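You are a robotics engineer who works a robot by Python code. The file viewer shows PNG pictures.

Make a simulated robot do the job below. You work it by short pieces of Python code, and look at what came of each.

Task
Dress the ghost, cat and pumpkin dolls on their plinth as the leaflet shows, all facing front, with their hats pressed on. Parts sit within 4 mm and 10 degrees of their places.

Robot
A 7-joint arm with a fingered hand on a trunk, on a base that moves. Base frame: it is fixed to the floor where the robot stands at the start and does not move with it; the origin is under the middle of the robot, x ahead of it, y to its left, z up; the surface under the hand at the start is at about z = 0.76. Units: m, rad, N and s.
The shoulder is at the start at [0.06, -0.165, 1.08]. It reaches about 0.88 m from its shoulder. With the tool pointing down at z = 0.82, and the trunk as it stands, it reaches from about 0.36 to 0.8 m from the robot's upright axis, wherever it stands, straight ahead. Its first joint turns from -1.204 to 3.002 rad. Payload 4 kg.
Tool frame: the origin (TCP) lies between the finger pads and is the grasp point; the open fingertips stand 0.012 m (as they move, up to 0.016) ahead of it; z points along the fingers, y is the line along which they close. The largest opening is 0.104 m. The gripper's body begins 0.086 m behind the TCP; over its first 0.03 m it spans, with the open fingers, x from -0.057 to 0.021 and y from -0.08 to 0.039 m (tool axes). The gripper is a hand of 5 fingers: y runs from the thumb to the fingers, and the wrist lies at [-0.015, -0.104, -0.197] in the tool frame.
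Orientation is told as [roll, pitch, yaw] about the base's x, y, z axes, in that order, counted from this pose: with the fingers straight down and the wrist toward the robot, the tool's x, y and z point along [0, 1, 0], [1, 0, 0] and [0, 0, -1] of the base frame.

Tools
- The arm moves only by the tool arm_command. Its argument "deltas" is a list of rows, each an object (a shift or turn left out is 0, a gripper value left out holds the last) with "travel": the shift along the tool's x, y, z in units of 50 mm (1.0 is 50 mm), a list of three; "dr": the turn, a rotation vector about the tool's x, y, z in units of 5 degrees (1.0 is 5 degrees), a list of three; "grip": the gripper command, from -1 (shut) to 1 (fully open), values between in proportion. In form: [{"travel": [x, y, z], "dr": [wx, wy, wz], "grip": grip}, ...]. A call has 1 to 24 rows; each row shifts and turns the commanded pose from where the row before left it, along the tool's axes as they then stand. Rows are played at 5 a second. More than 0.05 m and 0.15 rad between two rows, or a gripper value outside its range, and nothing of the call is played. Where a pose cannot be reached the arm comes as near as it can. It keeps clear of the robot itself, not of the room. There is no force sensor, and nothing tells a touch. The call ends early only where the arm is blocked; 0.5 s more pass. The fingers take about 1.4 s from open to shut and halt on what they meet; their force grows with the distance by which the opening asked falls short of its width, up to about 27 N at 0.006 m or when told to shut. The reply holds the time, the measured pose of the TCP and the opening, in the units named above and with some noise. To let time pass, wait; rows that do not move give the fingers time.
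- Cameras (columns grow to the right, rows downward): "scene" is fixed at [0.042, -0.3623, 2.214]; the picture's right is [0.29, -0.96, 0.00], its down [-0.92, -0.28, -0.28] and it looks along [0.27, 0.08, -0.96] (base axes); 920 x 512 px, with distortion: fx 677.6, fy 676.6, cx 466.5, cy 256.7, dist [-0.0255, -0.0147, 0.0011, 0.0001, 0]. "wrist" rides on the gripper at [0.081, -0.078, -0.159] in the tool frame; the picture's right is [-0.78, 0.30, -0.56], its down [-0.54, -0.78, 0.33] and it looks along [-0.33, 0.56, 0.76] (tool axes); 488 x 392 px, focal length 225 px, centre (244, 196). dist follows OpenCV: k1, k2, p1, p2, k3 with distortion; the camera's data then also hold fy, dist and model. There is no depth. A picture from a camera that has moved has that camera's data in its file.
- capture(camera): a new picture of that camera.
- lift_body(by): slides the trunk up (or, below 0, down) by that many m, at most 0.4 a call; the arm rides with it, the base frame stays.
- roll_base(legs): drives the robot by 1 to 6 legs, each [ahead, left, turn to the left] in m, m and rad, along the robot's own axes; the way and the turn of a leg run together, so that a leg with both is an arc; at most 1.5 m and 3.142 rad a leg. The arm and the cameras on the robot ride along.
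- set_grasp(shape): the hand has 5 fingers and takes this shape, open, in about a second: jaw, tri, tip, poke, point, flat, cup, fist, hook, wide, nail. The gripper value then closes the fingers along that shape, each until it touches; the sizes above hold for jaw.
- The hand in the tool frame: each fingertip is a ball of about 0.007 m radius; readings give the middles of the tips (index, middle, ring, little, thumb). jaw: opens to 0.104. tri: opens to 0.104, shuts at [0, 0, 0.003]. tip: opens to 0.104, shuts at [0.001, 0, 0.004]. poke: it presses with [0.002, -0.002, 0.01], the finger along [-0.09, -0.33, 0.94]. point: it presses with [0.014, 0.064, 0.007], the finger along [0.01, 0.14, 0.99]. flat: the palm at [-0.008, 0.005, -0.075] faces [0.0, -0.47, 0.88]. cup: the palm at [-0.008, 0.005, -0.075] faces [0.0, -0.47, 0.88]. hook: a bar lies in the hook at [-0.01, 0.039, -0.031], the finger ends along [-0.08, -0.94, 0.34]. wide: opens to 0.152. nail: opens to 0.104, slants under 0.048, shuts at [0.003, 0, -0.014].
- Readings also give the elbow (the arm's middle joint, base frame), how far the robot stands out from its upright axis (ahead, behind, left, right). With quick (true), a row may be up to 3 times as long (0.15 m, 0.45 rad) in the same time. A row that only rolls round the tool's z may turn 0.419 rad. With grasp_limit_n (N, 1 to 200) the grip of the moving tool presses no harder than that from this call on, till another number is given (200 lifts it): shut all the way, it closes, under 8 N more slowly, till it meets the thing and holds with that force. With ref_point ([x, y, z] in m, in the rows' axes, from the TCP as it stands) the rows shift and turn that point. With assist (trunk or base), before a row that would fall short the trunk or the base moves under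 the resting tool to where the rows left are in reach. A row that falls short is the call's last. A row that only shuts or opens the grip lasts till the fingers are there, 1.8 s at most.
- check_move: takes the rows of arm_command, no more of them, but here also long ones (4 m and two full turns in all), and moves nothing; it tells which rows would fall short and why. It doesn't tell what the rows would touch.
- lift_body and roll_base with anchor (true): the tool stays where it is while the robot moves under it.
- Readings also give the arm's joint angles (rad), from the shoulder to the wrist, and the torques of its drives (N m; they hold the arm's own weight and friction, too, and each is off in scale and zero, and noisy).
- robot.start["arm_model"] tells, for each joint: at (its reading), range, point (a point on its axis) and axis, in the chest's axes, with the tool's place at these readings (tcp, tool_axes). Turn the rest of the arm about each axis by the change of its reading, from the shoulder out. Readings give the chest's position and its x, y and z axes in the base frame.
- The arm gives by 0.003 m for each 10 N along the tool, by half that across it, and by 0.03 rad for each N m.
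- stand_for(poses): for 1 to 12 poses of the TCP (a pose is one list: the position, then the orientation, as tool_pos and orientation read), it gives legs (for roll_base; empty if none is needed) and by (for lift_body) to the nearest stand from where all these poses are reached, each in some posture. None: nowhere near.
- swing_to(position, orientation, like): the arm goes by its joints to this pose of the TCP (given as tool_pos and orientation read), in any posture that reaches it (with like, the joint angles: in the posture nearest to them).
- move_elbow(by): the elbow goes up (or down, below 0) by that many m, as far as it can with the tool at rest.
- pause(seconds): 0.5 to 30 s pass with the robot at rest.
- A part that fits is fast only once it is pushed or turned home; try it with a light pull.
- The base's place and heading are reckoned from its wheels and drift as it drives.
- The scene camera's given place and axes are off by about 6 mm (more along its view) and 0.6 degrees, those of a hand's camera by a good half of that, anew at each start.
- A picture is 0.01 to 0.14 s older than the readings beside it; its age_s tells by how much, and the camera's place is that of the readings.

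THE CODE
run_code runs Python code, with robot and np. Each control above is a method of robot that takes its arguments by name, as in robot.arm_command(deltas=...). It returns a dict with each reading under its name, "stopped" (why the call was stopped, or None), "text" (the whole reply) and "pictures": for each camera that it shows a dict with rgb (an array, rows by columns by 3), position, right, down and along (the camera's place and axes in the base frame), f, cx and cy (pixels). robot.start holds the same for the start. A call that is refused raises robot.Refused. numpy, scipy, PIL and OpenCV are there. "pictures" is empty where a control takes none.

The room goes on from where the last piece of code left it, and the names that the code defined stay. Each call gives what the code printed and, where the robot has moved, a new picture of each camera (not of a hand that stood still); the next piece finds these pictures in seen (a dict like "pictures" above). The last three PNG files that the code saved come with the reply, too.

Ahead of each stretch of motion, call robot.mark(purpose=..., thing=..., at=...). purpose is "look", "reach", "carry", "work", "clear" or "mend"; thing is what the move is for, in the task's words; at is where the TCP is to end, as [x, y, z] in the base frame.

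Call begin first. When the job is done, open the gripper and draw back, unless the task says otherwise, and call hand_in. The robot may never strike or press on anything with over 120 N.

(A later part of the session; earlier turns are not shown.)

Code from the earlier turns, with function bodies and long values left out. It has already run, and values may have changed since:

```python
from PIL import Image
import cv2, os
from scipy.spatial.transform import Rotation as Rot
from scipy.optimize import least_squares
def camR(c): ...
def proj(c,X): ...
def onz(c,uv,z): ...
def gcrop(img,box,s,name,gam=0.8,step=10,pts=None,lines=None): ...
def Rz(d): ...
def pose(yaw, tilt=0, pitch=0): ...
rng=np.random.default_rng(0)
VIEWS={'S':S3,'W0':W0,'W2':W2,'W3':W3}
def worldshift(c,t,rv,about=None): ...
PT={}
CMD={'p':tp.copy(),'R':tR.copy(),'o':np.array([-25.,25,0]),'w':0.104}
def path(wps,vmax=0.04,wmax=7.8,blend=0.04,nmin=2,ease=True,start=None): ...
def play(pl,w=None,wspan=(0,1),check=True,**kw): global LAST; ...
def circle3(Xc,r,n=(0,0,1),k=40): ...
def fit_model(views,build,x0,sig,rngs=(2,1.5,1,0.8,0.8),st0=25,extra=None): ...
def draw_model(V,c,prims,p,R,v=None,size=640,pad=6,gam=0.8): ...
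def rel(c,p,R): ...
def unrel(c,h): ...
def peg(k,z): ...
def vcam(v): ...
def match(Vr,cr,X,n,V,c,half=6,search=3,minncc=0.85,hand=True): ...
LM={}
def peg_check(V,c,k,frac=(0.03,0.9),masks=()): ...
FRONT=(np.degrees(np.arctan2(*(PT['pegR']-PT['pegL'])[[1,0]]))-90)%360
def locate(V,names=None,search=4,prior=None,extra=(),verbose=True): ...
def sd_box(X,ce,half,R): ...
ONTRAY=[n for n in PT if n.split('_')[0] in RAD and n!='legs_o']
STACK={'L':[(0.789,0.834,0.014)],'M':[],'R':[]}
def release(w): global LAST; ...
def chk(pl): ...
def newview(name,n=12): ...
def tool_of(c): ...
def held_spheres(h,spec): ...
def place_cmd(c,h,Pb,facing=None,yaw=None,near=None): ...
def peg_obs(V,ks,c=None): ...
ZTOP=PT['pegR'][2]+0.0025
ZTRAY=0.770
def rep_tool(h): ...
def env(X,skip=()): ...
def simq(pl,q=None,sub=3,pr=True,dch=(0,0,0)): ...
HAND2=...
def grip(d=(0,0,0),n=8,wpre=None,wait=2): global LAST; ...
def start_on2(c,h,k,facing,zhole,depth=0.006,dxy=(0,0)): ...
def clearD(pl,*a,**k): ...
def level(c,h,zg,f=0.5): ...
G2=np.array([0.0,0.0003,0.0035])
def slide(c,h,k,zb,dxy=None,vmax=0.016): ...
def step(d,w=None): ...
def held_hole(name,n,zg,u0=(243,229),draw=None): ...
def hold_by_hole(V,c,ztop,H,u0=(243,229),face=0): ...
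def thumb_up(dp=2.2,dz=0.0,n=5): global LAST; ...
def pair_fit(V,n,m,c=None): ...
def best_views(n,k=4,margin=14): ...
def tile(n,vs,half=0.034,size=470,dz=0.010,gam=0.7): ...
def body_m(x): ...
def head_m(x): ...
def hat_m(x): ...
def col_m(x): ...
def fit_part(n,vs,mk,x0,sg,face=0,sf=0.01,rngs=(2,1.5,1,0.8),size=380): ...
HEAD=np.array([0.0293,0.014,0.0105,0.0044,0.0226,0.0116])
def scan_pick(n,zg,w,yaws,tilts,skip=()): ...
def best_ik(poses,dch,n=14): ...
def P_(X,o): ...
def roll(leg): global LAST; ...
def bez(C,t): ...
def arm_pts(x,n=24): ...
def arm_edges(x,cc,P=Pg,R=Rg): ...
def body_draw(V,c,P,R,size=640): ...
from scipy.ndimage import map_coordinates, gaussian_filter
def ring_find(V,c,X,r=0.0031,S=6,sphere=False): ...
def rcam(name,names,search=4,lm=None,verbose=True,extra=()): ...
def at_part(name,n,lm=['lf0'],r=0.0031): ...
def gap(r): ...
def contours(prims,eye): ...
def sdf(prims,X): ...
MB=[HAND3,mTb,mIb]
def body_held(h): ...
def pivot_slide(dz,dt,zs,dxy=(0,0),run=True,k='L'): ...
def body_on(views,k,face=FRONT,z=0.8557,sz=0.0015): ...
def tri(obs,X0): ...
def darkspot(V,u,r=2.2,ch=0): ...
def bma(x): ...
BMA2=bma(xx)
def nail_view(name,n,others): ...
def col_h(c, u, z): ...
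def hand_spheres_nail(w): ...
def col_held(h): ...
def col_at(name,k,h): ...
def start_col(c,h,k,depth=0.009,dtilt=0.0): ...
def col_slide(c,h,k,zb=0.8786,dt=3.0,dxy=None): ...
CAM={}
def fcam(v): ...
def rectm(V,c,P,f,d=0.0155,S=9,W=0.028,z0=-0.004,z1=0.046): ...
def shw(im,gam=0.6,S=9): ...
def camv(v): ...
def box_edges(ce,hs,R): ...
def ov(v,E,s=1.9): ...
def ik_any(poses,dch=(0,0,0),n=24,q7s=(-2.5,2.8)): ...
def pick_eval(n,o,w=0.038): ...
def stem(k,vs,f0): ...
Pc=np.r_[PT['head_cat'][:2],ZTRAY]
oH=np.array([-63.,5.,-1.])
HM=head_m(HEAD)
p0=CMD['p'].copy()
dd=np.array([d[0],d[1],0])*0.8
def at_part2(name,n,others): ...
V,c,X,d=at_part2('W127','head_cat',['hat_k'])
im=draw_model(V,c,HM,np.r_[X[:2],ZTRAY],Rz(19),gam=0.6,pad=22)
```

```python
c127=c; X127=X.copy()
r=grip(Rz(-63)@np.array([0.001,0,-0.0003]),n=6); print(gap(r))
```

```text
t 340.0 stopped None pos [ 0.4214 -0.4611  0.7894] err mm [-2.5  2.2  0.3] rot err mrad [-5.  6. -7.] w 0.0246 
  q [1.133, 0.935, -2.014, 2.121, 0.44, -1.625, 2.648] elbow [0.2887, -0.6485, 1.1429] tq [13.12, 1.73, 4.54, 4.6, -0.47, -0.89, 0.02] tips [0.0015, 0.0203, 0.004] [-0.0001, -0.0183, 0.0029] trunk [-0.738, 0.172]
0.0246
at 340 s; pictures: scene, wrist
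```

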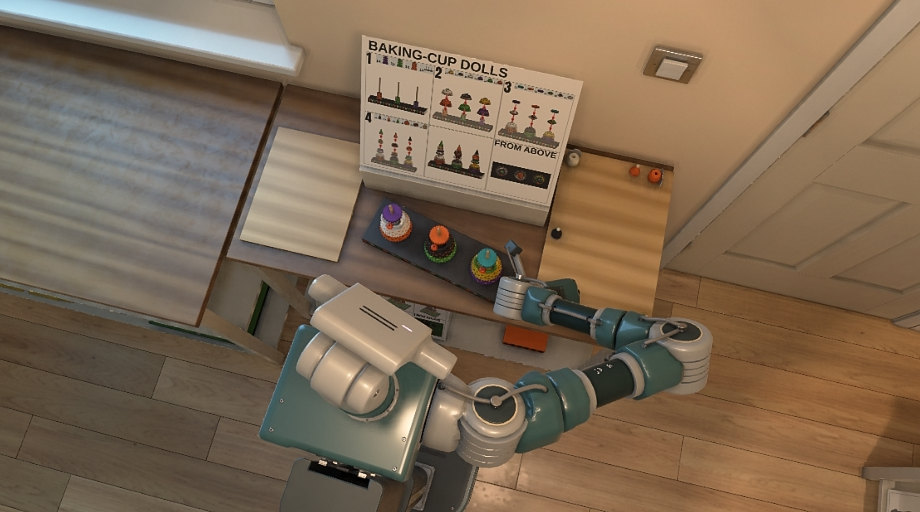

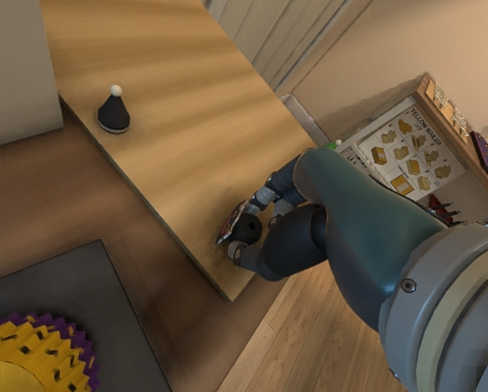

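```python
V=newview('W128'); c0=vcam('W128')
# camera: same correction as before, refined on the black hat and the tray corner
def relcam(name,ref,pts):
    V=VIEWS[name]; c0=vcam(name); cr=CAM[ref]; c0r=vcam(ref); dR=camR(cr)@camR(c0r).T; dp=cr['position']-c0r['position']
    c1=dict(c0); c1['position']=c0['position']+dp
    for k in ('right','down','along'): c1[k]=dR@c0[k]
    X=[];U=[]
    for uv,z in pts:
        P=onz(cr,np.array(uv,float),z); u=match(VIEWS[ref],cr,P,np.array([0,0,1.]),V,c1,search=3,minncc=0.85)
        if u is not None: X.append(P); U.append(u)
    X=np.array(X);U=np.array(U); pr=np.array([.0008,.0008,.0008,.002,.002,.002])
    s=least_squares(lambda y:np.r_[((proj(worldshift(c1,y[:3]*1e-3,y[3:]*1e-3),X)-U)/0.12).ravel(),y*1e-3/pr],np.zeros(6),loss='soft_l1'); c=worldshift(c1,s.x[:3]*1e-3,s.x[3:]*1e-3); CAM[name]=c
    print('relcam',len(X),s.x.round(1),np.abs(proj(c,X)-U).max().round(2)); return c
c=relcam('W128','W127',[((115,122),0.776),((101,238),0.7836),((62,125),0.76),((231,299),0.768),((80,345),0.825),((40,320),0.83)])
def cat_prims(x):
    H,r,rt,z0,z1,rb=x[:6]; return head_m(x[:6])
views=[(VIEWS[v],camv(v) if v not in CAM else CAM[v],[HAND2]) for v in ('W100','W108','W109')]
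def maskpoly(c,P,f,hw=0.024,top=0.036,R=None):
    R=Rz(f) if R is None else R; pts=[P+R@[x_,y_,z_] for x_ in (0.013,0.017) for y_ in (-hw,hw) for z_ in (0,top)]
    return cv2.convexHull(proj(c,np.array(pts)).astype(np.float32))[:,0].tolist()
views=[(VIEWS[v],CAM[v],[maskpoly(CAM[v],Pc,19)]+([MB[0]] if v in('W126','W127') else [HAND2])) for v in ('W100','W108','W109','W126','W127')]
build=lambda x,i:(head_m(x[2:]),Pc+[x[0],x[1],0],Rz(19))
xx,sd,D,rm=fit_model(views,build,[0,0,*HEAD],[.0003,.0003,.0005,.0006,.0006,.002,.002,.001],rngs=(1.5,1,0.8),st0=10); print((xx*1e3).round(1),(sd*1e3).round(1),rm)
Image.fromarray(np.hstack([draw_model(v[0],v[1],*build(xx,i),v=d_[3],gam=0.6,size=380) for i,(v,d_) in enumerate(zip(views,D))])).save('b.png')
HEAD2=xx[2:]; HM=head_m(HEAD2)
Image.fromarray(np.hstack([gcrop(VIEWS[v]['rgbf'],(205,190,285,270),9,None,gam=0.55) for v in ('W127','W128')])).save('a.png')
```

```text
relcam 2 [-0.8 -1.4  0.1 -1.1  1.  -0.3] 0.05
[ 0.1 -0.  29.3 13.8 10.4  5.1 23.3 11.6] [0.  0.  0.1 0.  0.  0.4 0.1 0.1] 0.1801467239630739
at 340 s; pictures: b.png, a.png
```

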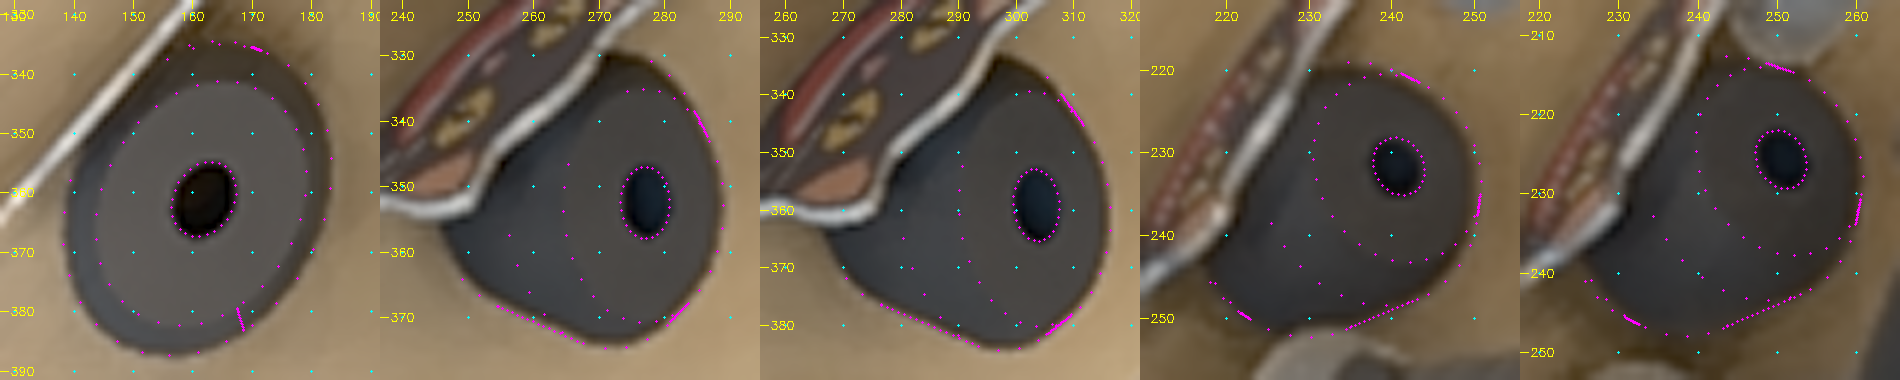

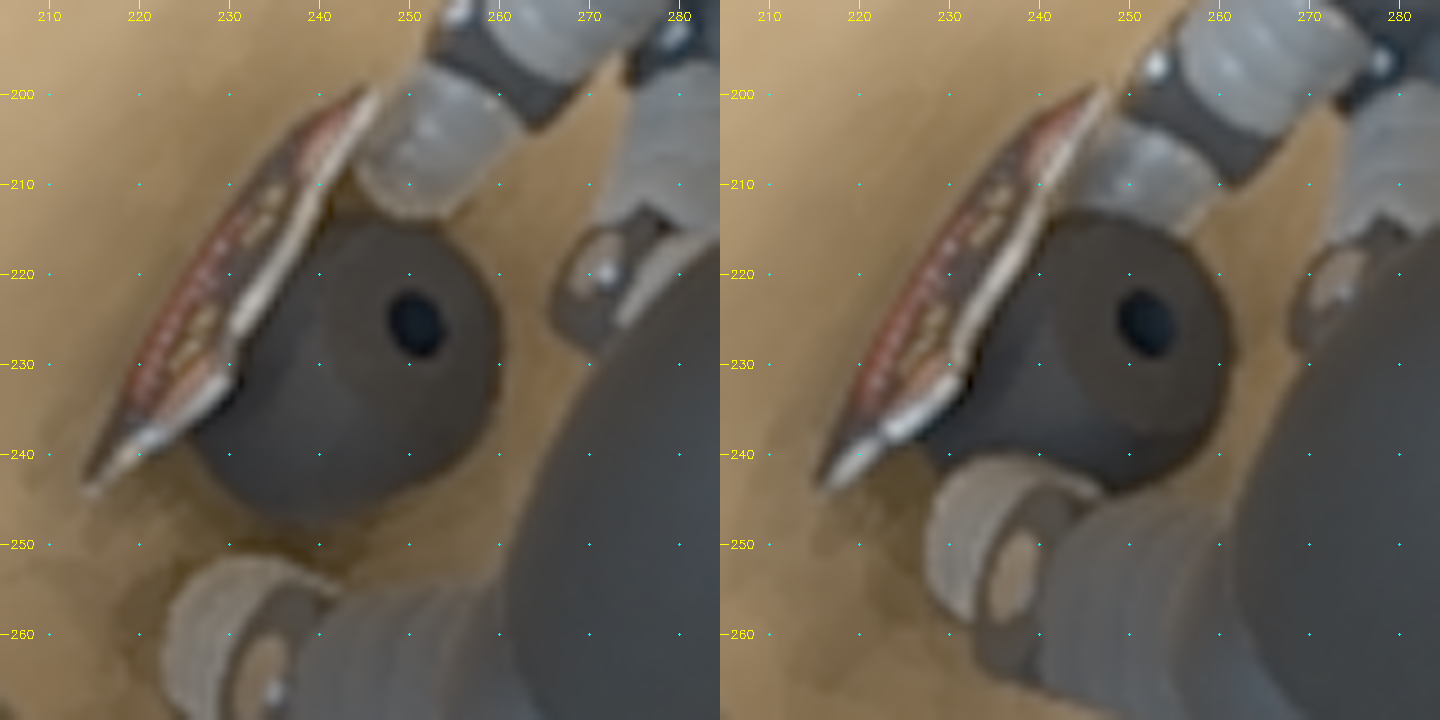

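```python
HH=0.0293
def samp(V,U): return np.stack([map_coordinates(V['rgbf'][...,k],[U[:,1],U[:,0]],order=1,mode='nearest') for k in range(3)],-1)
def track_head(Vr,cr,hr,V,c,h0,Xl,zg=0.016,sig_t=0.0007,sig_r=3.0,hole=True):
    pr,Rr=unrel(cr,hr); ref=np.log(samp(Vr,proj(cr,Xl@Rr.T+pr))+10); ref-=ref.mean(0); ref/=ref.std()
    p0,R0=unrel(c,h0); g0=p0+R0@[0,0,zg]
    du=ring_find(Vr,cr,pr+Rr[:,2]*HH,0.0031,3)-proj(cr,pr+Rr[:,2]*HH); u=ring_find(V,c,p0+R0[:,2]*HH,0.0031,3)-du
    def P(x): R=Rot.from_rotvec(np.radians(x[3:])).as_matrix()@R0; return g0+x[:3]*1e-3-R@[0,0,zg],R
    def f(x):
        p,R=P(x); a=np.log(samp(V,proj(c,Xl@R.T+p))+10); a-=a.mean(0); a/=a.std()
        return np.r_[(a-ref).ravel()*(12/np.sqrt(len(Xl))),(proj(c,p+R[:,2]*HH)-u)/0.15*hole,x[:3]*1e-3/sig_t,x[3:]/sig_r]
    best=None
    for x0 in [np.zeros(6)]+[np.r_[rng.normal(size=3)*0.6,rng.normal(size=3)*2] for i in range(8)]:
        s=least_squares(f,x0,diff_step=None,x_scale=1,jac='3-point')
        if best is None or s.cost<best.cost: best=s
    p,R=P(best.x); print('shift mm',best.x[:3].round(2),'rot deg',best.x[3:].round(2),'cost',round(best.cost,1),'hole px',u.round(2)); print('  axis',R[:,2].round(3),'facing',round(np.degrees(np.arctan2(R[1,0],R[0,0]))%360,1),'bottom',p)
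    return rel(c,p,R)
Yg,Zg=np.meshgrid(np.arange(-0.0165,0.0166,0.0007),np.arange(0.003,0.0275,0.001)); XLcat=np.c_[np.full(Yg.size,0.0154),Yg.ravel(),Zg.ravel()]
XLcat=XLcat[(XLcat[:,2]>0.003+(XLcat[:,1]/0.0165)**2*0.004)]
hr=rel(c127,np.r_[X127[:2],ZTRAY],Rz(19)); V128=VIEWS['W128']; c128=CAM['W128']
h=track_head(VIEWS['W127'],c127,hr,V128,c128,hr,XLcat); rep_tool(h)
def head_held(h,hw=0.022,top=0.033): return held_spheres(h,[((0,0,z),0.014) for z in (0.011,0.018)]+[((0.015,y,z),0.003) for y in np.linspace(-hw+0.003,hw-0.003,5) for z in (0.002,0.012,top-0.003)])
pa,oa=place_cmd(c128,h,peg('M',ZTOP+0.012),facing=FRONT,near=88); pa=pa+[0.001,0,0.0005]; print(pa,oa)
p0=CMD['p'].copy(); o0=CMD['o'].copy()
up=[(p0+[0,0,z],o0) for z in (0.004,0.014)]
pl=up+path([(p0+[0.01,0,0.07],o0+[8,0,0]),(np.array([0.47,-0.40,0.95]),(-5,6,0)),(np.array([0.475,-0.29,0.985]),(50,6,0)),(pa+[0,0,0.016],oa),(pa,oa)],blend=0.04,vmax=0.035,start=up[-1])
cl=clearD(pl,0.025,held=head_held(h),thr=0.025,skip=('head_cat',)); ok=chk(pl); Q=simq(pl[::2]+[pl[-1],(pa-[0,0,0.055],oa)])
```

```text
shift mm [-0.54 -0.52  0.51] rot deg [0.22 0.22 0.22] cost 14.0 hole px [251.81 225.57]
  axis [ 0.004 -0.003  1.   ] facing 19.1 bottom [ 0.4209 -0.4638  0.7699]
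axis point nearest the pinch [-1.   1.4 -0. ] at height 15.3 axis in tool [ 0.0826  0.0224 -0.9963] side axis in tool [ 0.1303 -0.9914 -0.0115]
[ 0.4543 -0.1984  0.9578] [87.8185  4.7398 -1.2907]
clearance mm: [(-4, 'table', 'held', 0), (8, 'pegM', 'held', 96)]
24 rows: every row is in reach
[ 1.14  0.95 -2.01  2.13  0.43 -1.61  2.64] 0.0
[ 1.2   1.   -2.01  2.19  0.45 -1.62  2.58] 0.0
[ 1.33  1.09 -2.01  2.32  0.44 -1.55  2.32] 0.0
[ 1.42  1.16 -2.01  2.37  0.43 -1.4   2.07] 0.0
[ 1.51  1.21 -2.    2.39  0.5  -1.23  1.79] 0.0
[ 1.59  1.23 -1.99  2.38  0.61 -1.05  1.52] 0.0
[ 1.65  1.2  -2.    2.34  0.76 -0.9   1.24] 0.0
[ 1.71  1.14 -2.01  2.29  0.95 -0.76  0.94] 0.0
[ 1.75  1.05 -2.02  2.22  1.2  -0.66  0.59] 0.0
[ 1.73  0.95 -1.99  2.14  1.46 -0.62  0.21] 0.0
[ 1.66  0.84 -1.91  2.06  1.68 -0.65 -0.15] 0.0
[ 1.58  0.73 -1.84  1.98  1.83 -0.72 -0.43] 0.0
[ 1.56  0.72 -1.85  1.96  1.82 -0.71 -0.45] 0.0
[ 1.46  0.69 -1.9   1.9   1.76 -0.63 -0.5 ] 0.0
at 340 s; pictures: scene, wrist
```

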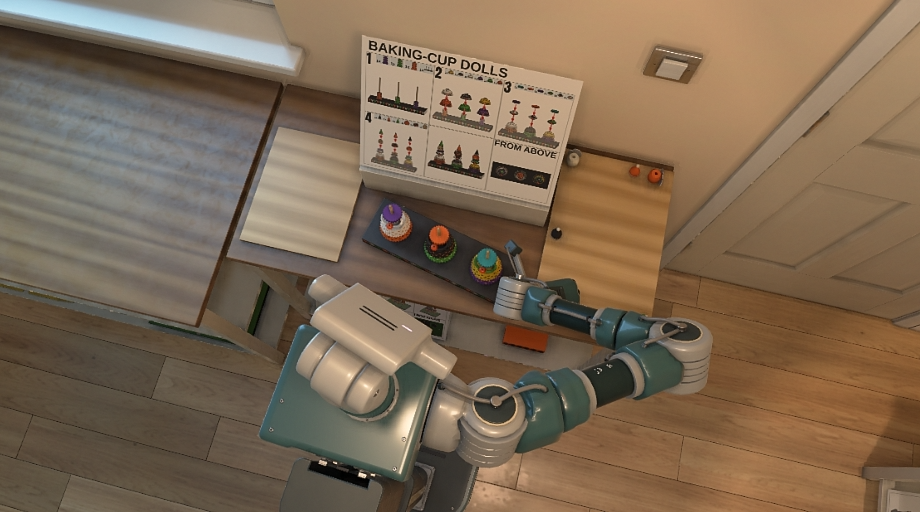

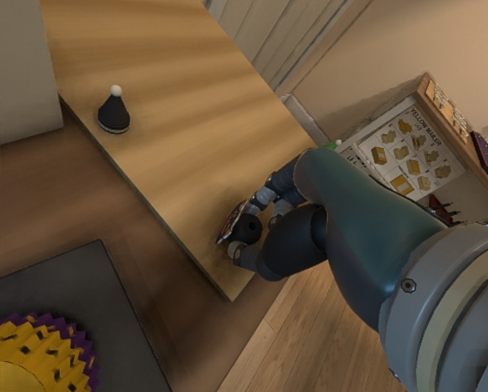

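```python
ONTRAY.remove('head_cat'); hcat=h
robot.mark(purpose='carry',thing='cat head',at=[float(a) for a in pa])
r=play(pl[:3]); print(gap(r))
if 0.0235<gap(r)<0.026: r=play(pl[3:]); print(gap(r))
```

```text
t 341.1 stopped None pos [ 0.423  -0.4609  0.819 ] err mm [-3.8  2.4 -0.7] rot err mrad [ -4.  11. -11.] w 0.0244 
  q [1.194, 0.976, -2.007, 2.19, 0.466, -1.646, 2.59] elbow [0.2852, -0.6567, 1.1617] tq [12.98, 1.73, 4.94, 4.2, -0.4, -0.96, 0.05] tips [0.0011, 0.0194, 0.0042] [0.0006, -0.0191, 0.0031] trunk [-0.738, 0.172]
0.0245
t 345.7 stopped None pos [ 0.4537 -0.1947  0.9556] err mm [-0.6  3.7 -2.2] rot err mrad [-8.  7. -8.] w 0.0244 
  q [1.639, 0.681, -1.95, 1.96, 1.861, -0.642, -0.449] elbow [0.3734, -0.5848, 1.2583] tq [19.47, -0.05, 7.33, 1.39, 0.3, 1.1, 0.06] tips [0.0011, 0.0194, 0.0042] [0.0006, -0.0191, 0.0031] trunk [-0.738, 0.172]
0.0245
at 346 s; pictures: scene, wrist
```

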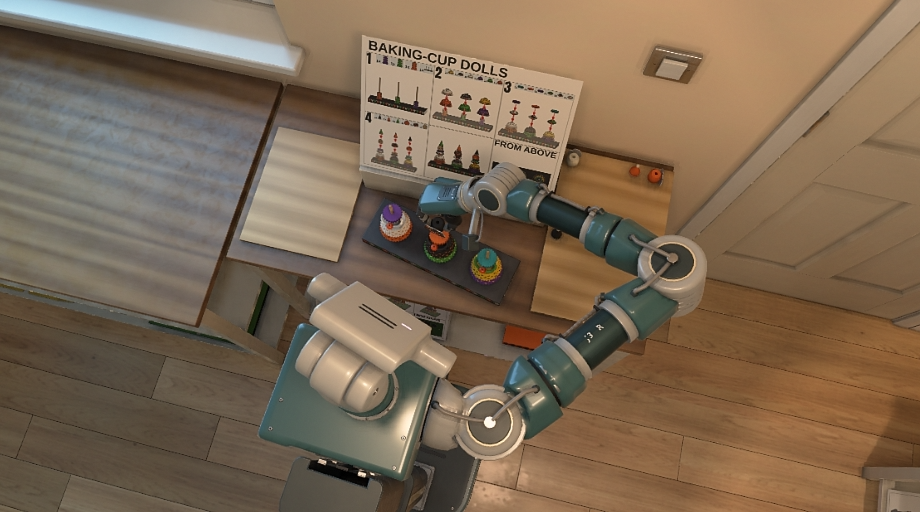

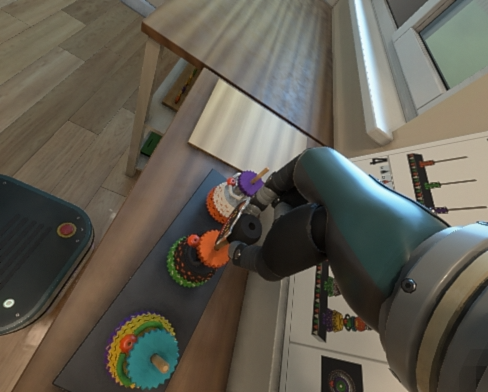

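```python
def head_at(name,k,Vr,cr,hr,h0,Xl,extra=()):
    V=newview(name); c,x=locate(V,extra=list(peg_obs(V,[a for a in 'LMR' if a!=k]))+list(extra)); CAM[name]=c; pt,Rt=tool_of(c); print('tool minus cmd',((pt-CMD['p'])*1e3).round(1),(Rot.from_matrix(Rt@CMD['R'].T).as_rotvec()*1e3).round(0))
    h=track_head(Vr,cr,hr,V,c,h0,Xl); p_,R_=unrel(c,h); print('entry minus peg top',((p_-peg(k,ZTOP))*1e3).round(2))
    L=[proj(c,circle3(peg(k,0.8867),0.0199,[0,0,1],k=49)),proj(c,np.array([peg(k,ZTOP),peg(k,0.8867)])),proj(c,circle3(p_+R_[:,2]*HH,0.0031,R_[:,2],k=25))]
    Image.fromarray(np.hstack([gcrop(V['rgbf'],(180,190,280,290),7,None,gam=0.6,lines=L),gcrop(V['rgbf'],(180,190,280,290),7,None,gam=0.6)])).save('a.png')
    return V,c,h
V,c,h2=head_at('W129','M',V128,c128,hcat,hcat,XLcat)
peg_check(V,c,'L',frac=(0.03,0.22)); peg_check(V,c,'R',frac=(0.03,0.22),masks=[HAND2])
```

```text
Traceback (most recent call last):
  File "code371", line 2, in head_at
    V=newview(name); c,x=locate(V,extra=list(peg_obs(V,[a for a in 'LMR' if a!=k]))+list(extra)); CAM[name]=c; pt,Rt=tool_of(c); print('tool minus cmd',((pt-CMD['p'])*1e3).round(1),(Rot.from_matrix(Rt@CMD['R'].T).as_rotvec()*1e3).round(0))
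                                             ~~~~~~~^^^^^^^^^^^^^^^^^^^^^^^^^^^^^^
  File "code70", line 15, in peg_obs
    a,b,rad,ct,w=fit_peg2d(V,c,PT['peg'+k],PT['peg'+k+'0'],rng_=2.2,frac=(0.03,0.5))
                 ~~~~~~~~~^^^^^^^^^^^^^^^^^^^^^^^^^^^^^^^^^^^^^^^^^^^^^^^^^^^^^^^^^^
  File "code32", line 29, in fit_peg2d
    P,N=contour(x); E,st=edges(V,P,N,rng_ if it<2 else 0.9,dirv=(-0.8,-0.3,0.3)); w=np.clip(st/25,0,1)
                         ~~~~~^^^^^^^^^^^^^^^^^^^^^^^^^^^^^^^^^^^^^^^^^^^^^^^^^^
  File "code32", line 11, in edges
    k=Gm.argmax(1); st=Gm.max(1); ok=(k>0)&(k<len(tt)-1)
ValueError: attempt to get argmax of an empty sequence
at 346 s; pictures: none, as the robot has not moved
```

```python
_peg_obs=peg_obs
def peg_obs(V,ks,c=None):
    out=[]
    for k in ks:
        try: out+=_peg_obs(V,[k],c)
        except Exception as e: pass
    return out
V=VIEWS['W129']; c,x=locate(V,search=5); CAM['W129']=c; print((tool_of(c)[0]-CMD['p'])*1e3)
ims=[]
for k in 'LMR':
    u=proj(c,peg(k,0.895)); hh=int(0.034*225/((peg(k,0.89)-c['position'])@c['along'])); b=(int(u[0])-hh,int(u[1])-hh,int(u[0])+hh,min(391,int(u[1])+hh))
    L=[proj(c,circle3(peg(k,0.8867),0.0199,[0,0,1],k=49)),proj(c,circle3(peg(k,0.8867),0.0031,[0,0,1],k=25)),proj(c,circle3(peg(k,ZTOP),0.0015,[0,0,1],k=25)),proj(c,circle3(PT['peg'+k],0.0031,[0,0,1],k=25))]
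    ims.append(cv2.resize(gcrop(V['rgbf'],b,620/(2*hh),None,lines=L,gam=0.7),(620,620)))
Image.fromarray(np.hstack(ims)).save('a.png')
Image.fromarray(gcrop(V['rgbf'],(0,0,488,392),2.6,None,step=0,pts=[proj(c,PT[n]) for n in LM if (PT[n]-c['position'])@c['along']>0.03])).save('b.png')
```

```text
located by 5 corr [-0.1 -1.3 -0.3  0.8 -0.1 -1.3] res px 0.04
[-1.5294  1.2232 -2.3181]
at 346 s; pictures: a.png, b.png
```

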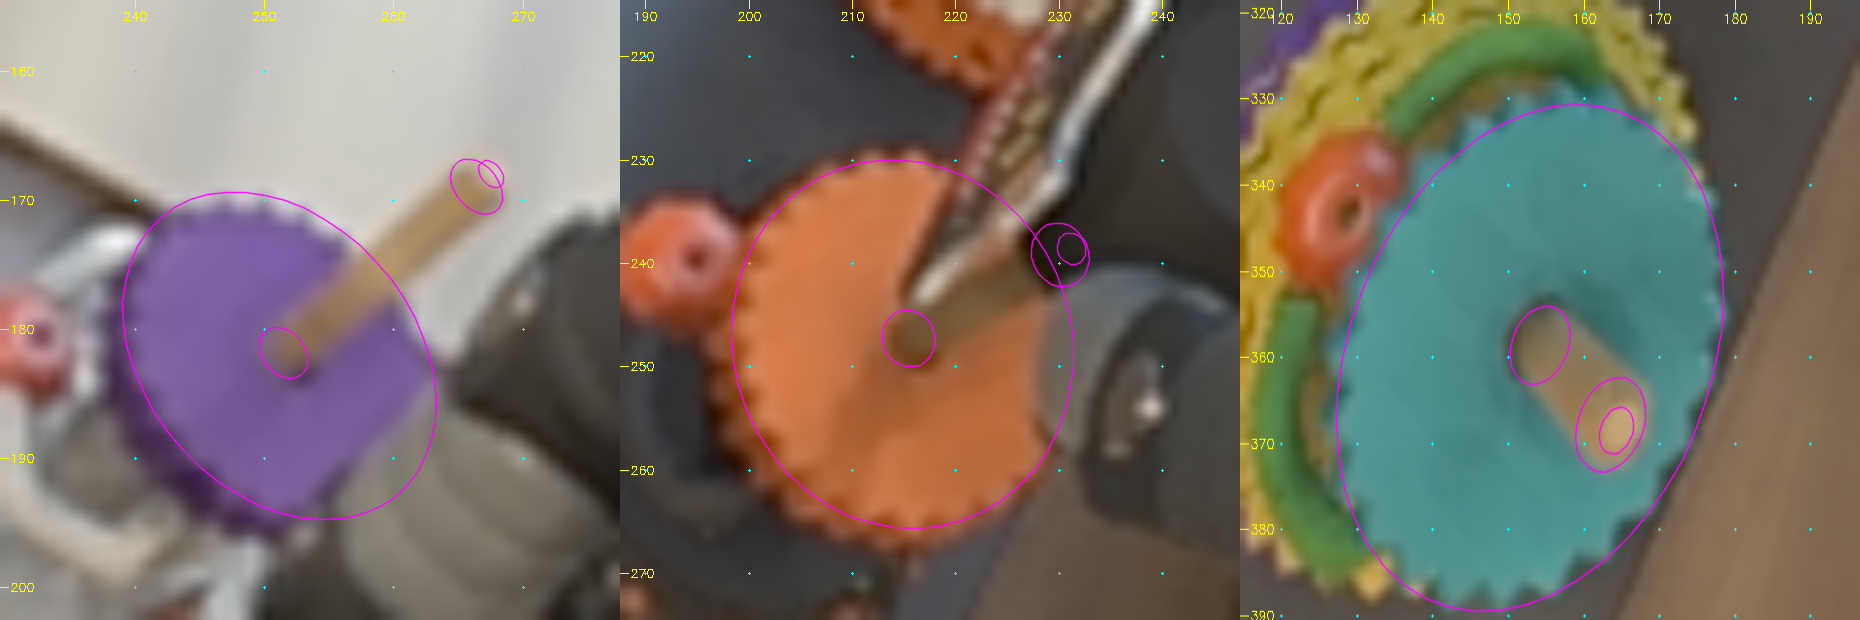

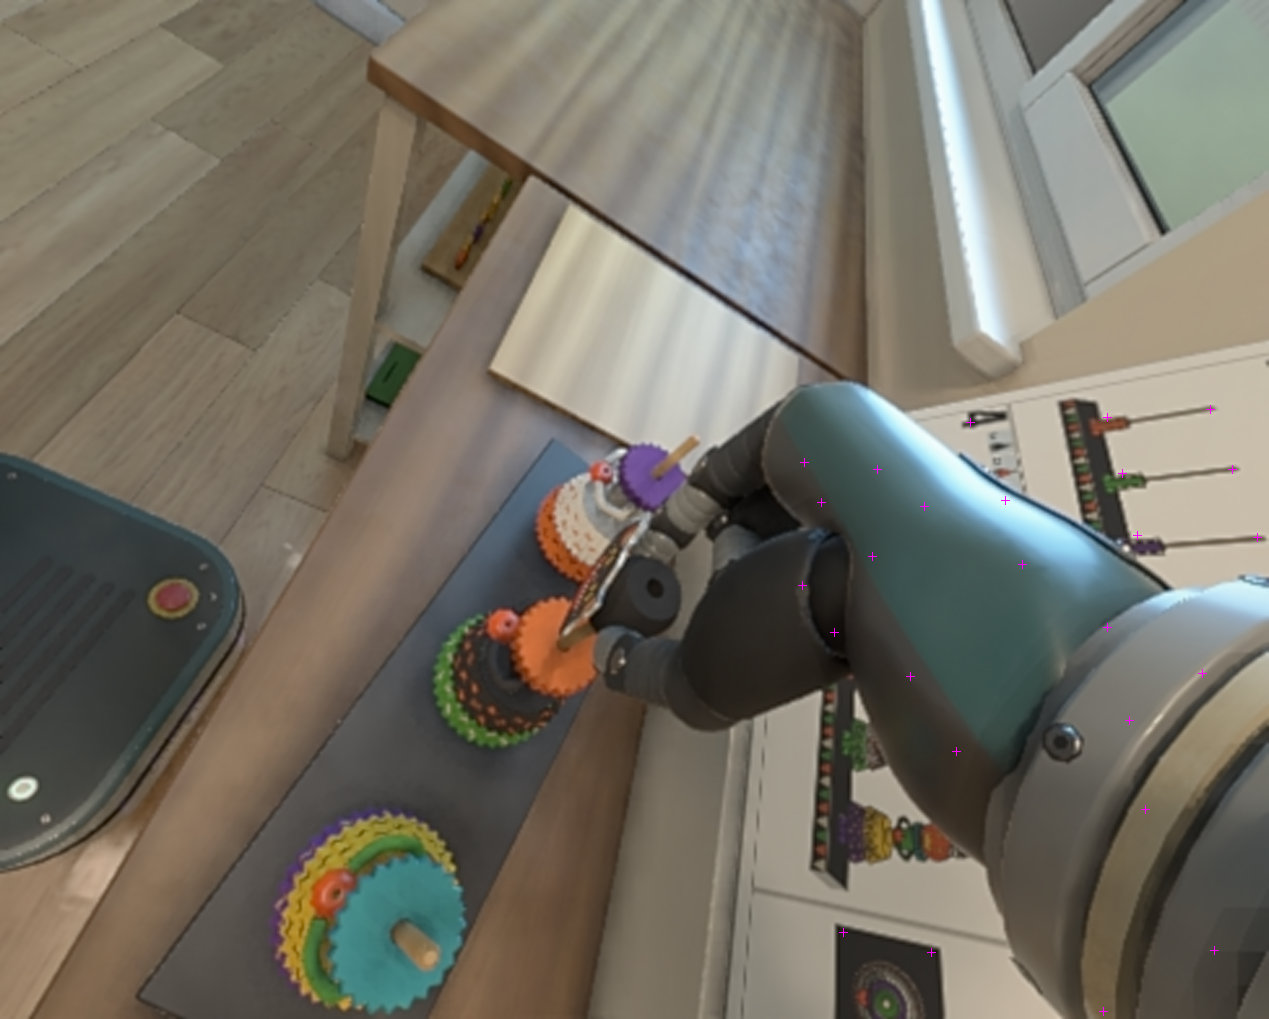

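```python
h2=track_head(V128,c128,hcat,V,c,hcat,XLcat); p_,R_=unrel(c,h2); print((p_-peg('M',ZTOP))*1e3); p_,R_=unrel(c,hcat); print((p_-peg('M',ZTOP))*1e3,R_[:,2])
Image.fromarray(np.hstack([gcrop(VIEWS[v]['rgbf'],(205,190,285,270),9,None,gam=0.55) for v in ('W128','W129')])).save('a.png')
```

```text
shift mm [-0.05 -0.21 -0.09] rot deg [ 0.85 -0.54 -0.51] cost 53.9 hole px [251.48 225.79]
  axis [-0.002 -0.006  1.   ] facing 169.3 bottom [ 0.4535 -0.1955  0.9367]
[-0.5436  1.0847 10.0746]
[-0.6494  1.0586 10.1627] [0.0072 0.0085 0.9999]
at 346 s; pictures: a.png
```

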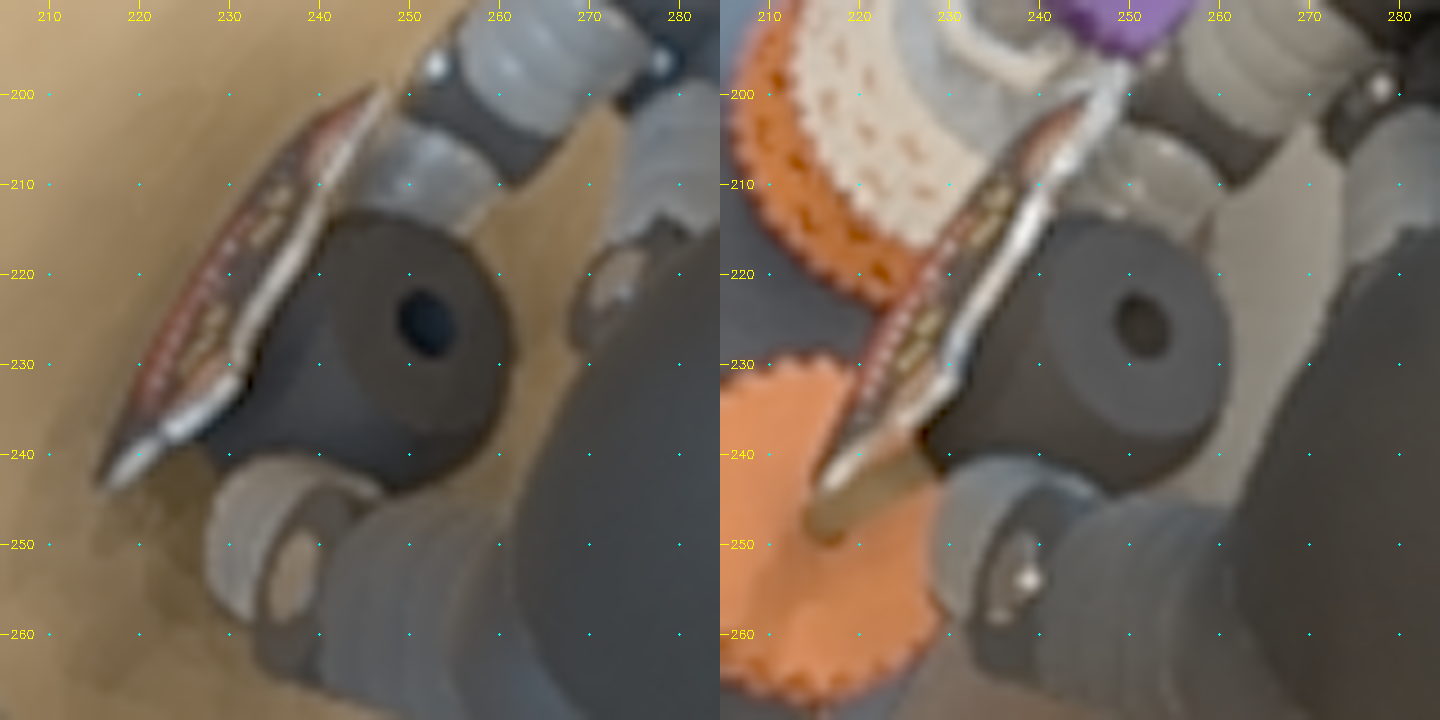

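```python
r=start_on2(c,level(c,h2,0.016,0.5),'M',FRONT,0.0,depth=0.009); print(gap(r))
```

```text
move [  0.6  -1.  -10.1] [1.  0.1 0.2]
t 347.2 stopped None pos [ 0.456  -0.1974  0.9383] err mm [ 1.   1.9 -0.5] rot err mrad [-1.  6. -7.] w 0.0244 
  q [1.588, 0.675, -1.948, 1.929, 1.857, -0.635, -0.501] elbow [0.3729, -0.5805, 1.2443] tq [18.75, -0.34, 6.75, 0.93, 0.23, 0.59, -0.01] tips [0.0009, 0.0204, 0.0036] [0.0002, -0.0178, 0.0028] trunk [-0.738, 0.172]
0.0242
at 347 s; pictures: scene, wrist
```

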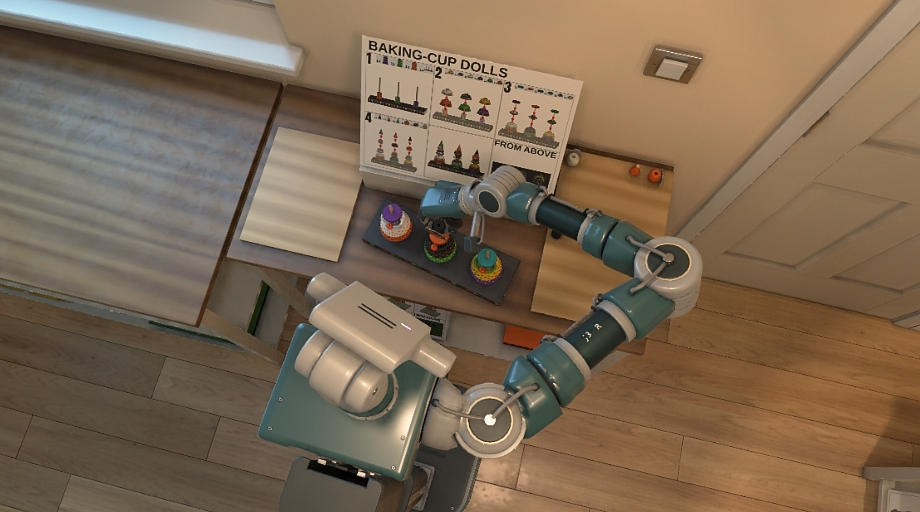

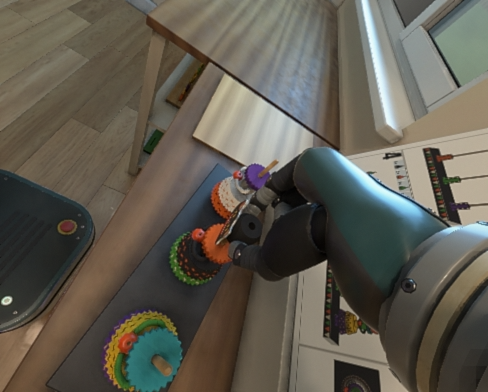

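```python
V,c,h3=head_at('W130','M',VIEWS['W129'],CAM['W129'],h2,h2,XLcat)
```

```text
located by 4 corr [ 0.9 -1.4 -0.3 -0.3  1.8 -2.4] res px 0.051
tool minus cmd [-0.8  1.1 -2. ] [-4.  9. -8.]
shift mm [-0.05 -0.1   0.33] rot deg [-0.07 -0.64 -0.2 ] cost 16.6 hole px [251.55 225.85]
  axis [-0.01  -0.007  1.   ] facing 170.1 bottom [ 0.4549 -0.1967  0.9182]
entry minus peg top [ 0.85 -0.04 -8.35]
at 347 s; pictures: a.png
```

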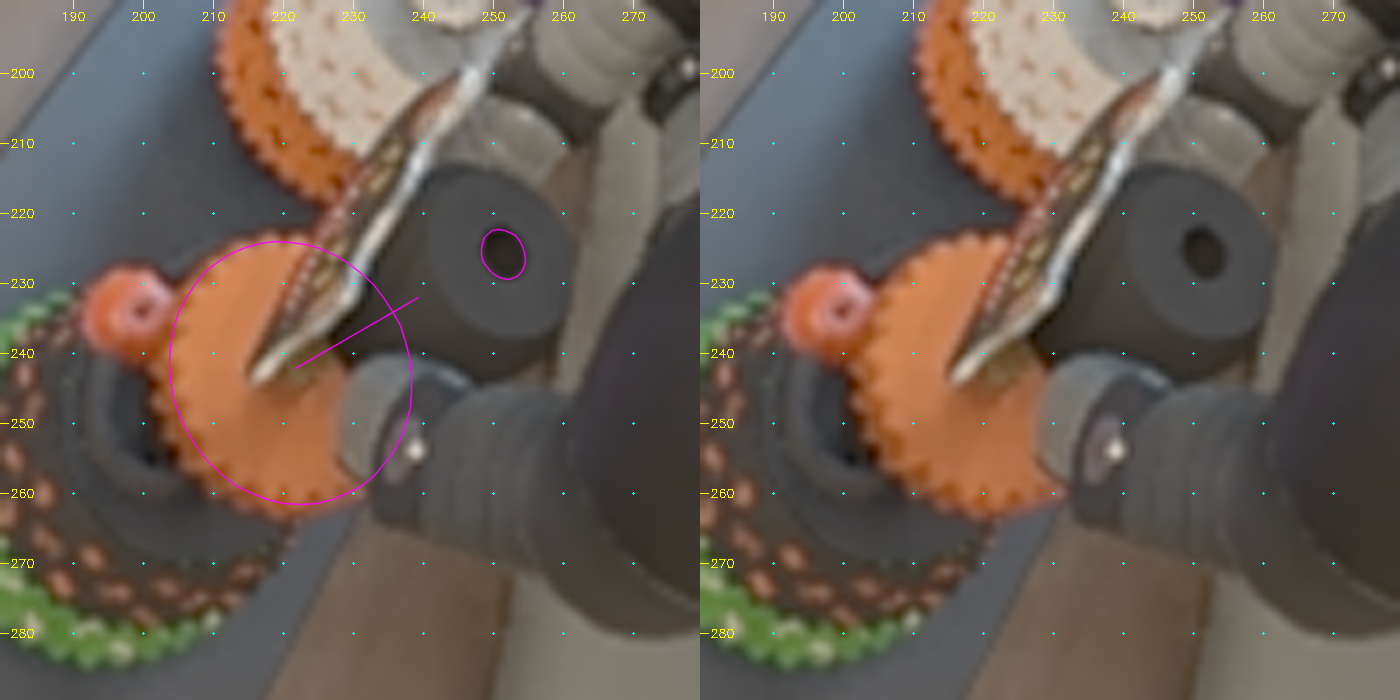

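```python
r=slide(c,h3,'M',0.8877,dxy=(-0.0006,0),vmax=0.012); print(gap(r))
```

```text
clearance mm: [(3, 'pegM', 'curl', 16)]
down -0.0305
t 348.5 stopped None pos [ 0.4545 -0.1973  0.9075] err mm [ 0.1  2.  -0.7] rot err mrad [-1.  6. -8.] w 0.0229 
  q [1.531, 0.658, -1.979, 1.89, 1.826, -0.585, -0.532] elbow [0.3749, -0.5788, 1.2308] tq [18.14, 0.17, 5.88, 1.34, 0.16, 0.14, 0.05] tips [0.0003, 0.0196, 0.0041] [0.0003, -0.018, 0.0031] trunk [-0.738, 0.172]
0.0236
at 348 s; pictures: scene, wrist
```

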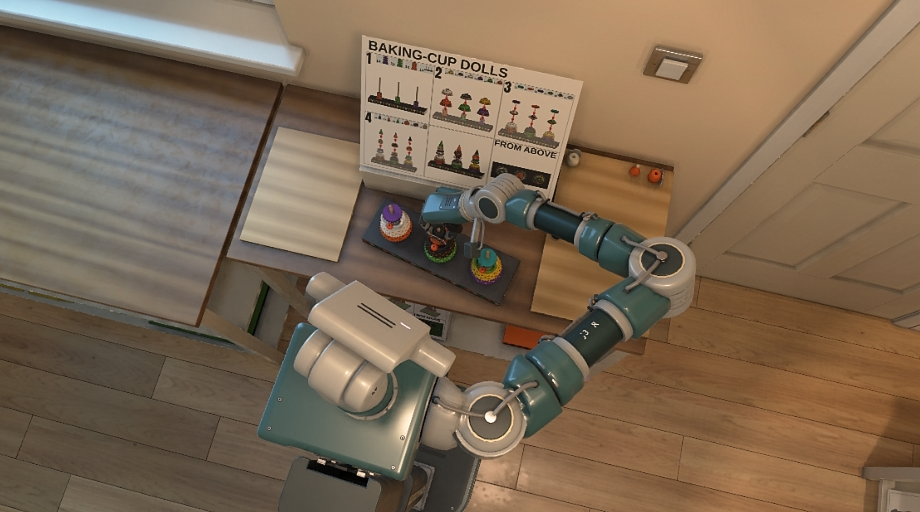

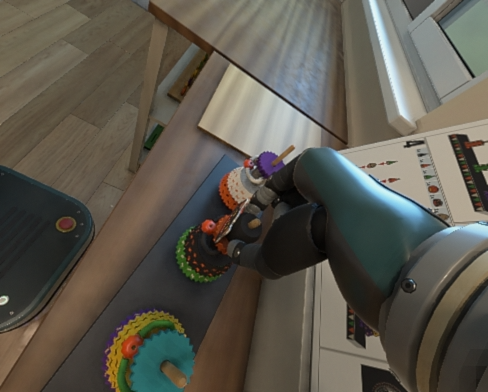

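```python
V=newview('W131'); c,x=locate(V); CAM['W131']=c; print((tool_of(c)[0]-CMD['p'])*1e3)
h4=track_head(VIEWS['W130'],CAM['W130'],h3,V,c,h3,XLcat,hole=False)
L=[proj(c,circle3(peg('M',0.8867),0.0199,[0,0,1],k=49)),proj(c,np.array([peg('M',ZTOP),peg('M',0.916)]))]
Image.fromarray(np.hstack([gcrop(V['rgbf'],(190,185,290,285),7,None,gam=0.6,lines=L),gcrop(V['rgbf'],(190,185,290,285),7,None,gam=0.6)])).save('a.png')
```

```text
located by 4 corr [-0.4 -1.5 -0.1 -0.6  2.1 -1.6] res px 0.041
[-0.5783  0.2514 -1.6739]
shift mm [-0.33  0.91  0.03] rot deg [-0.35 -0.45 -2.  ] cost 61.1 hole px [253.33 223.52]
  axis [-0.018 -0.001  1.   ] facing 168.1 bottom [ 0.4543 -0.1967  0.8881]
at 348 s; pictures: a.png
```

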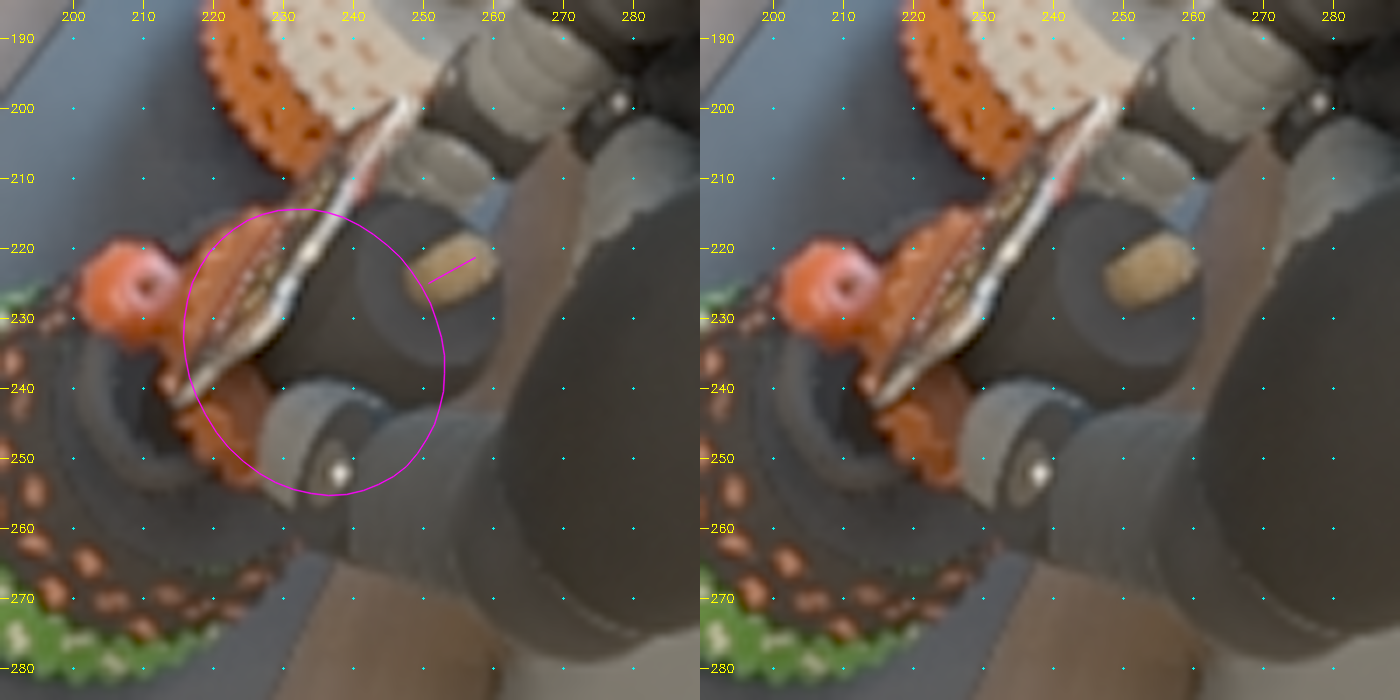

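```python
def about(k,dyaw,dz=0.0,dtilt=0.0,dxy=(0,0),Gp=None,start=None):
    p0,o0=(CMD['p'],CMD['o']) if start is None else start; Gp=G2 if Gp is None else Gp
    o=o0+[dyaw,dtilt,0]; return p0+pose(*o0)@Gp+[dxy[0],dxy[1],dz]-pose(*o)@Gp,o
play([about('M',2.0,-0.0007,dxy=(0,0.0003),Gp=np.array([0,0.0015,0.0035]))])
robot.mark(purpose='clear',thing='cat head',at=[float(CMD['p'][0]),float(CMD['p'][1]),0.955])
r=release(0.042)
```

```text
t 349.0 stopped None pos [ 0.4546 -0.1974  0.9077] err mm [0.2 1.6 0.2] rot err mrad [-2.  6. -9.] w 0.0228 
  q [1.518, 0.654, -1.96, 1.878, 1.854, -0.614, -0.588] elbow [0.376, -0.5773, 1.2274] tq [18.15, 0.56, 6.27, 1.6, 0.3, 0.06, -0.05] tips [0.0003, 0.0196, 0.0041] [0.0003, -0.018, 0.0031] trunk [-0.743, 0.167]
t 350.7 stopped None pos [ 0.4539 -0.1969  0.9065] err mm [-0.5  2.1 -1. ] rot err mrad [-4.  6. -7.] w 0.0414 
  q [1.518, 0.653, -1.962, 1.878, 1.852, -0.613, -0.585] elbow [0.3785, -0.5796, 1.2251] tq [19.57, -0.17, 7.43, 1.96, 0.45, 0.87, 0.04] tips [0.0005, 0.028, 0.0043] [-0.0006, -0.0293, 0.0037] trunk [-0.743, 0.167]
at 351 s; pictures: scene, wrist
```

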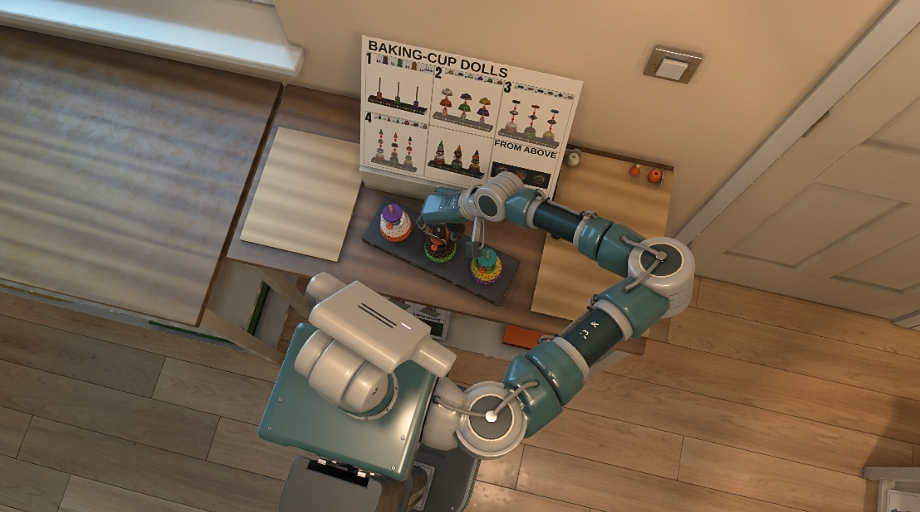

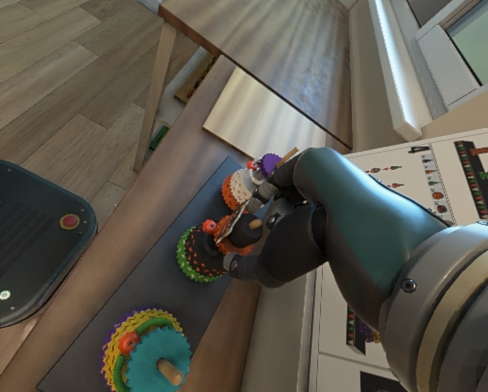

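```python
V=newview('W132'); c,x=locate(V); CAM['W132']=c; print((tool_of(c)[0]-CMD['p'])*1e3)
h5=track_head(VIEWS['W131'],CAM['W131'],h4,V,c,h4,XLcat,hole=False)
Image.fromarray(np.hstack([gcrop(VIEWS['W131']['rgbf'],(190,185,290,285),7,None,gam=0.6),gcrop(V['rgbf'],(190,185,290,285),7,None,gam=0.6)])).save('a.png')
STACK['M']=STACK['M']+[(0.8867,0.916,0.0142)]
MASKS={'M':(170.3,0.0225,0.033)}
_env2=env
def env(X,skip=()):
    D=_env2(X,skip)
    for k,(f,hw,top) in MASKS.items():
        if 'mask'+k not in skip: D['mask'+k]=sd_box(X,peg(k,0.8867+top/2)+Rz(f)[:,0]*0.015,[0.001,hw,top/2],Rz(f))
    return D
sM=stem('M',['W129','W130','W131','W132'],166)
# thumb position that just touches the pumpkin: scan
def body_sdf(Xw,f,k='L',off=(0.0006,-0.0002)): return sdf(BMA2,(Xw-peg(k,0.8545)-[off[0],off[1],0])@Rz(f))
for rr in (0.031,0.032,0.033,0.034):
  for z in (0.0095,0.011,0.0125):
    A=np.arange(215,185,-0.25); Xw=peg('L',0.8545+z)+rr*np.c_[np.cos(np.radians(A)),np.sin(np.radians(A)),0*A]
    Xl=(Xw-peg('L',0.8545))@Rz(178.5); dp=sdf(BMA2[2:3],Xl)-0.0075; da=sdf(BMA2[3:],Xl)-0.0075; i=np.argmax(dp<0); print(rr,z,'touch at',A[i] if dp[i]<0 else None,'arm gap',round(da[:i+1].min()*1e3,1))
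```

```text
located by 3 corr [ 0.1 -0.9 -0.4 -0.3  2.4 -1.9] res px 0.049
[-1.0891 -0.1009 -1.5945]
shift mm [ 0.93 -0.07  0.23] rot deg [3.69 0.39 0.9 ] cost 71.6 hole px [249.5  226.47]
  axis [-0.012 -0.065  0.998] facing 171.0 bottom [ 0.4546 -0.1958  0.8877]
M stem [-20.5    5.8   11.67] dir 164.2 0.33
0.031 0.0095 touch at 212.0 arm gap -3.1
0.031 0.011 touch at 211.75 arm gap -3.2
0.031 0.0125 touch at 210.5 arm gap -2.9
0.032 0.0095 touch at 210.25 arm gap -2.1
0.032 0.011 touch at 209.75 arm gap -2.2
0.032 0.0125 touch at 208.75 arm gap -2.0
0.033 0.0095 touch at 208.25 arm gap -1.1
0.033 0.011 touch at 207.75 arm gap -1.2
0.033 0.0125 touch at 206.5 arm gap -1.0
0.034 0.0095 touch at 206.0 arm gap -0.1
0.034 0.011 touch at 205.5 arm gap -0.2
0.034 0.0125 touch at 204.25 arm gap -0.0
at 351 s; pictures: a.png
```

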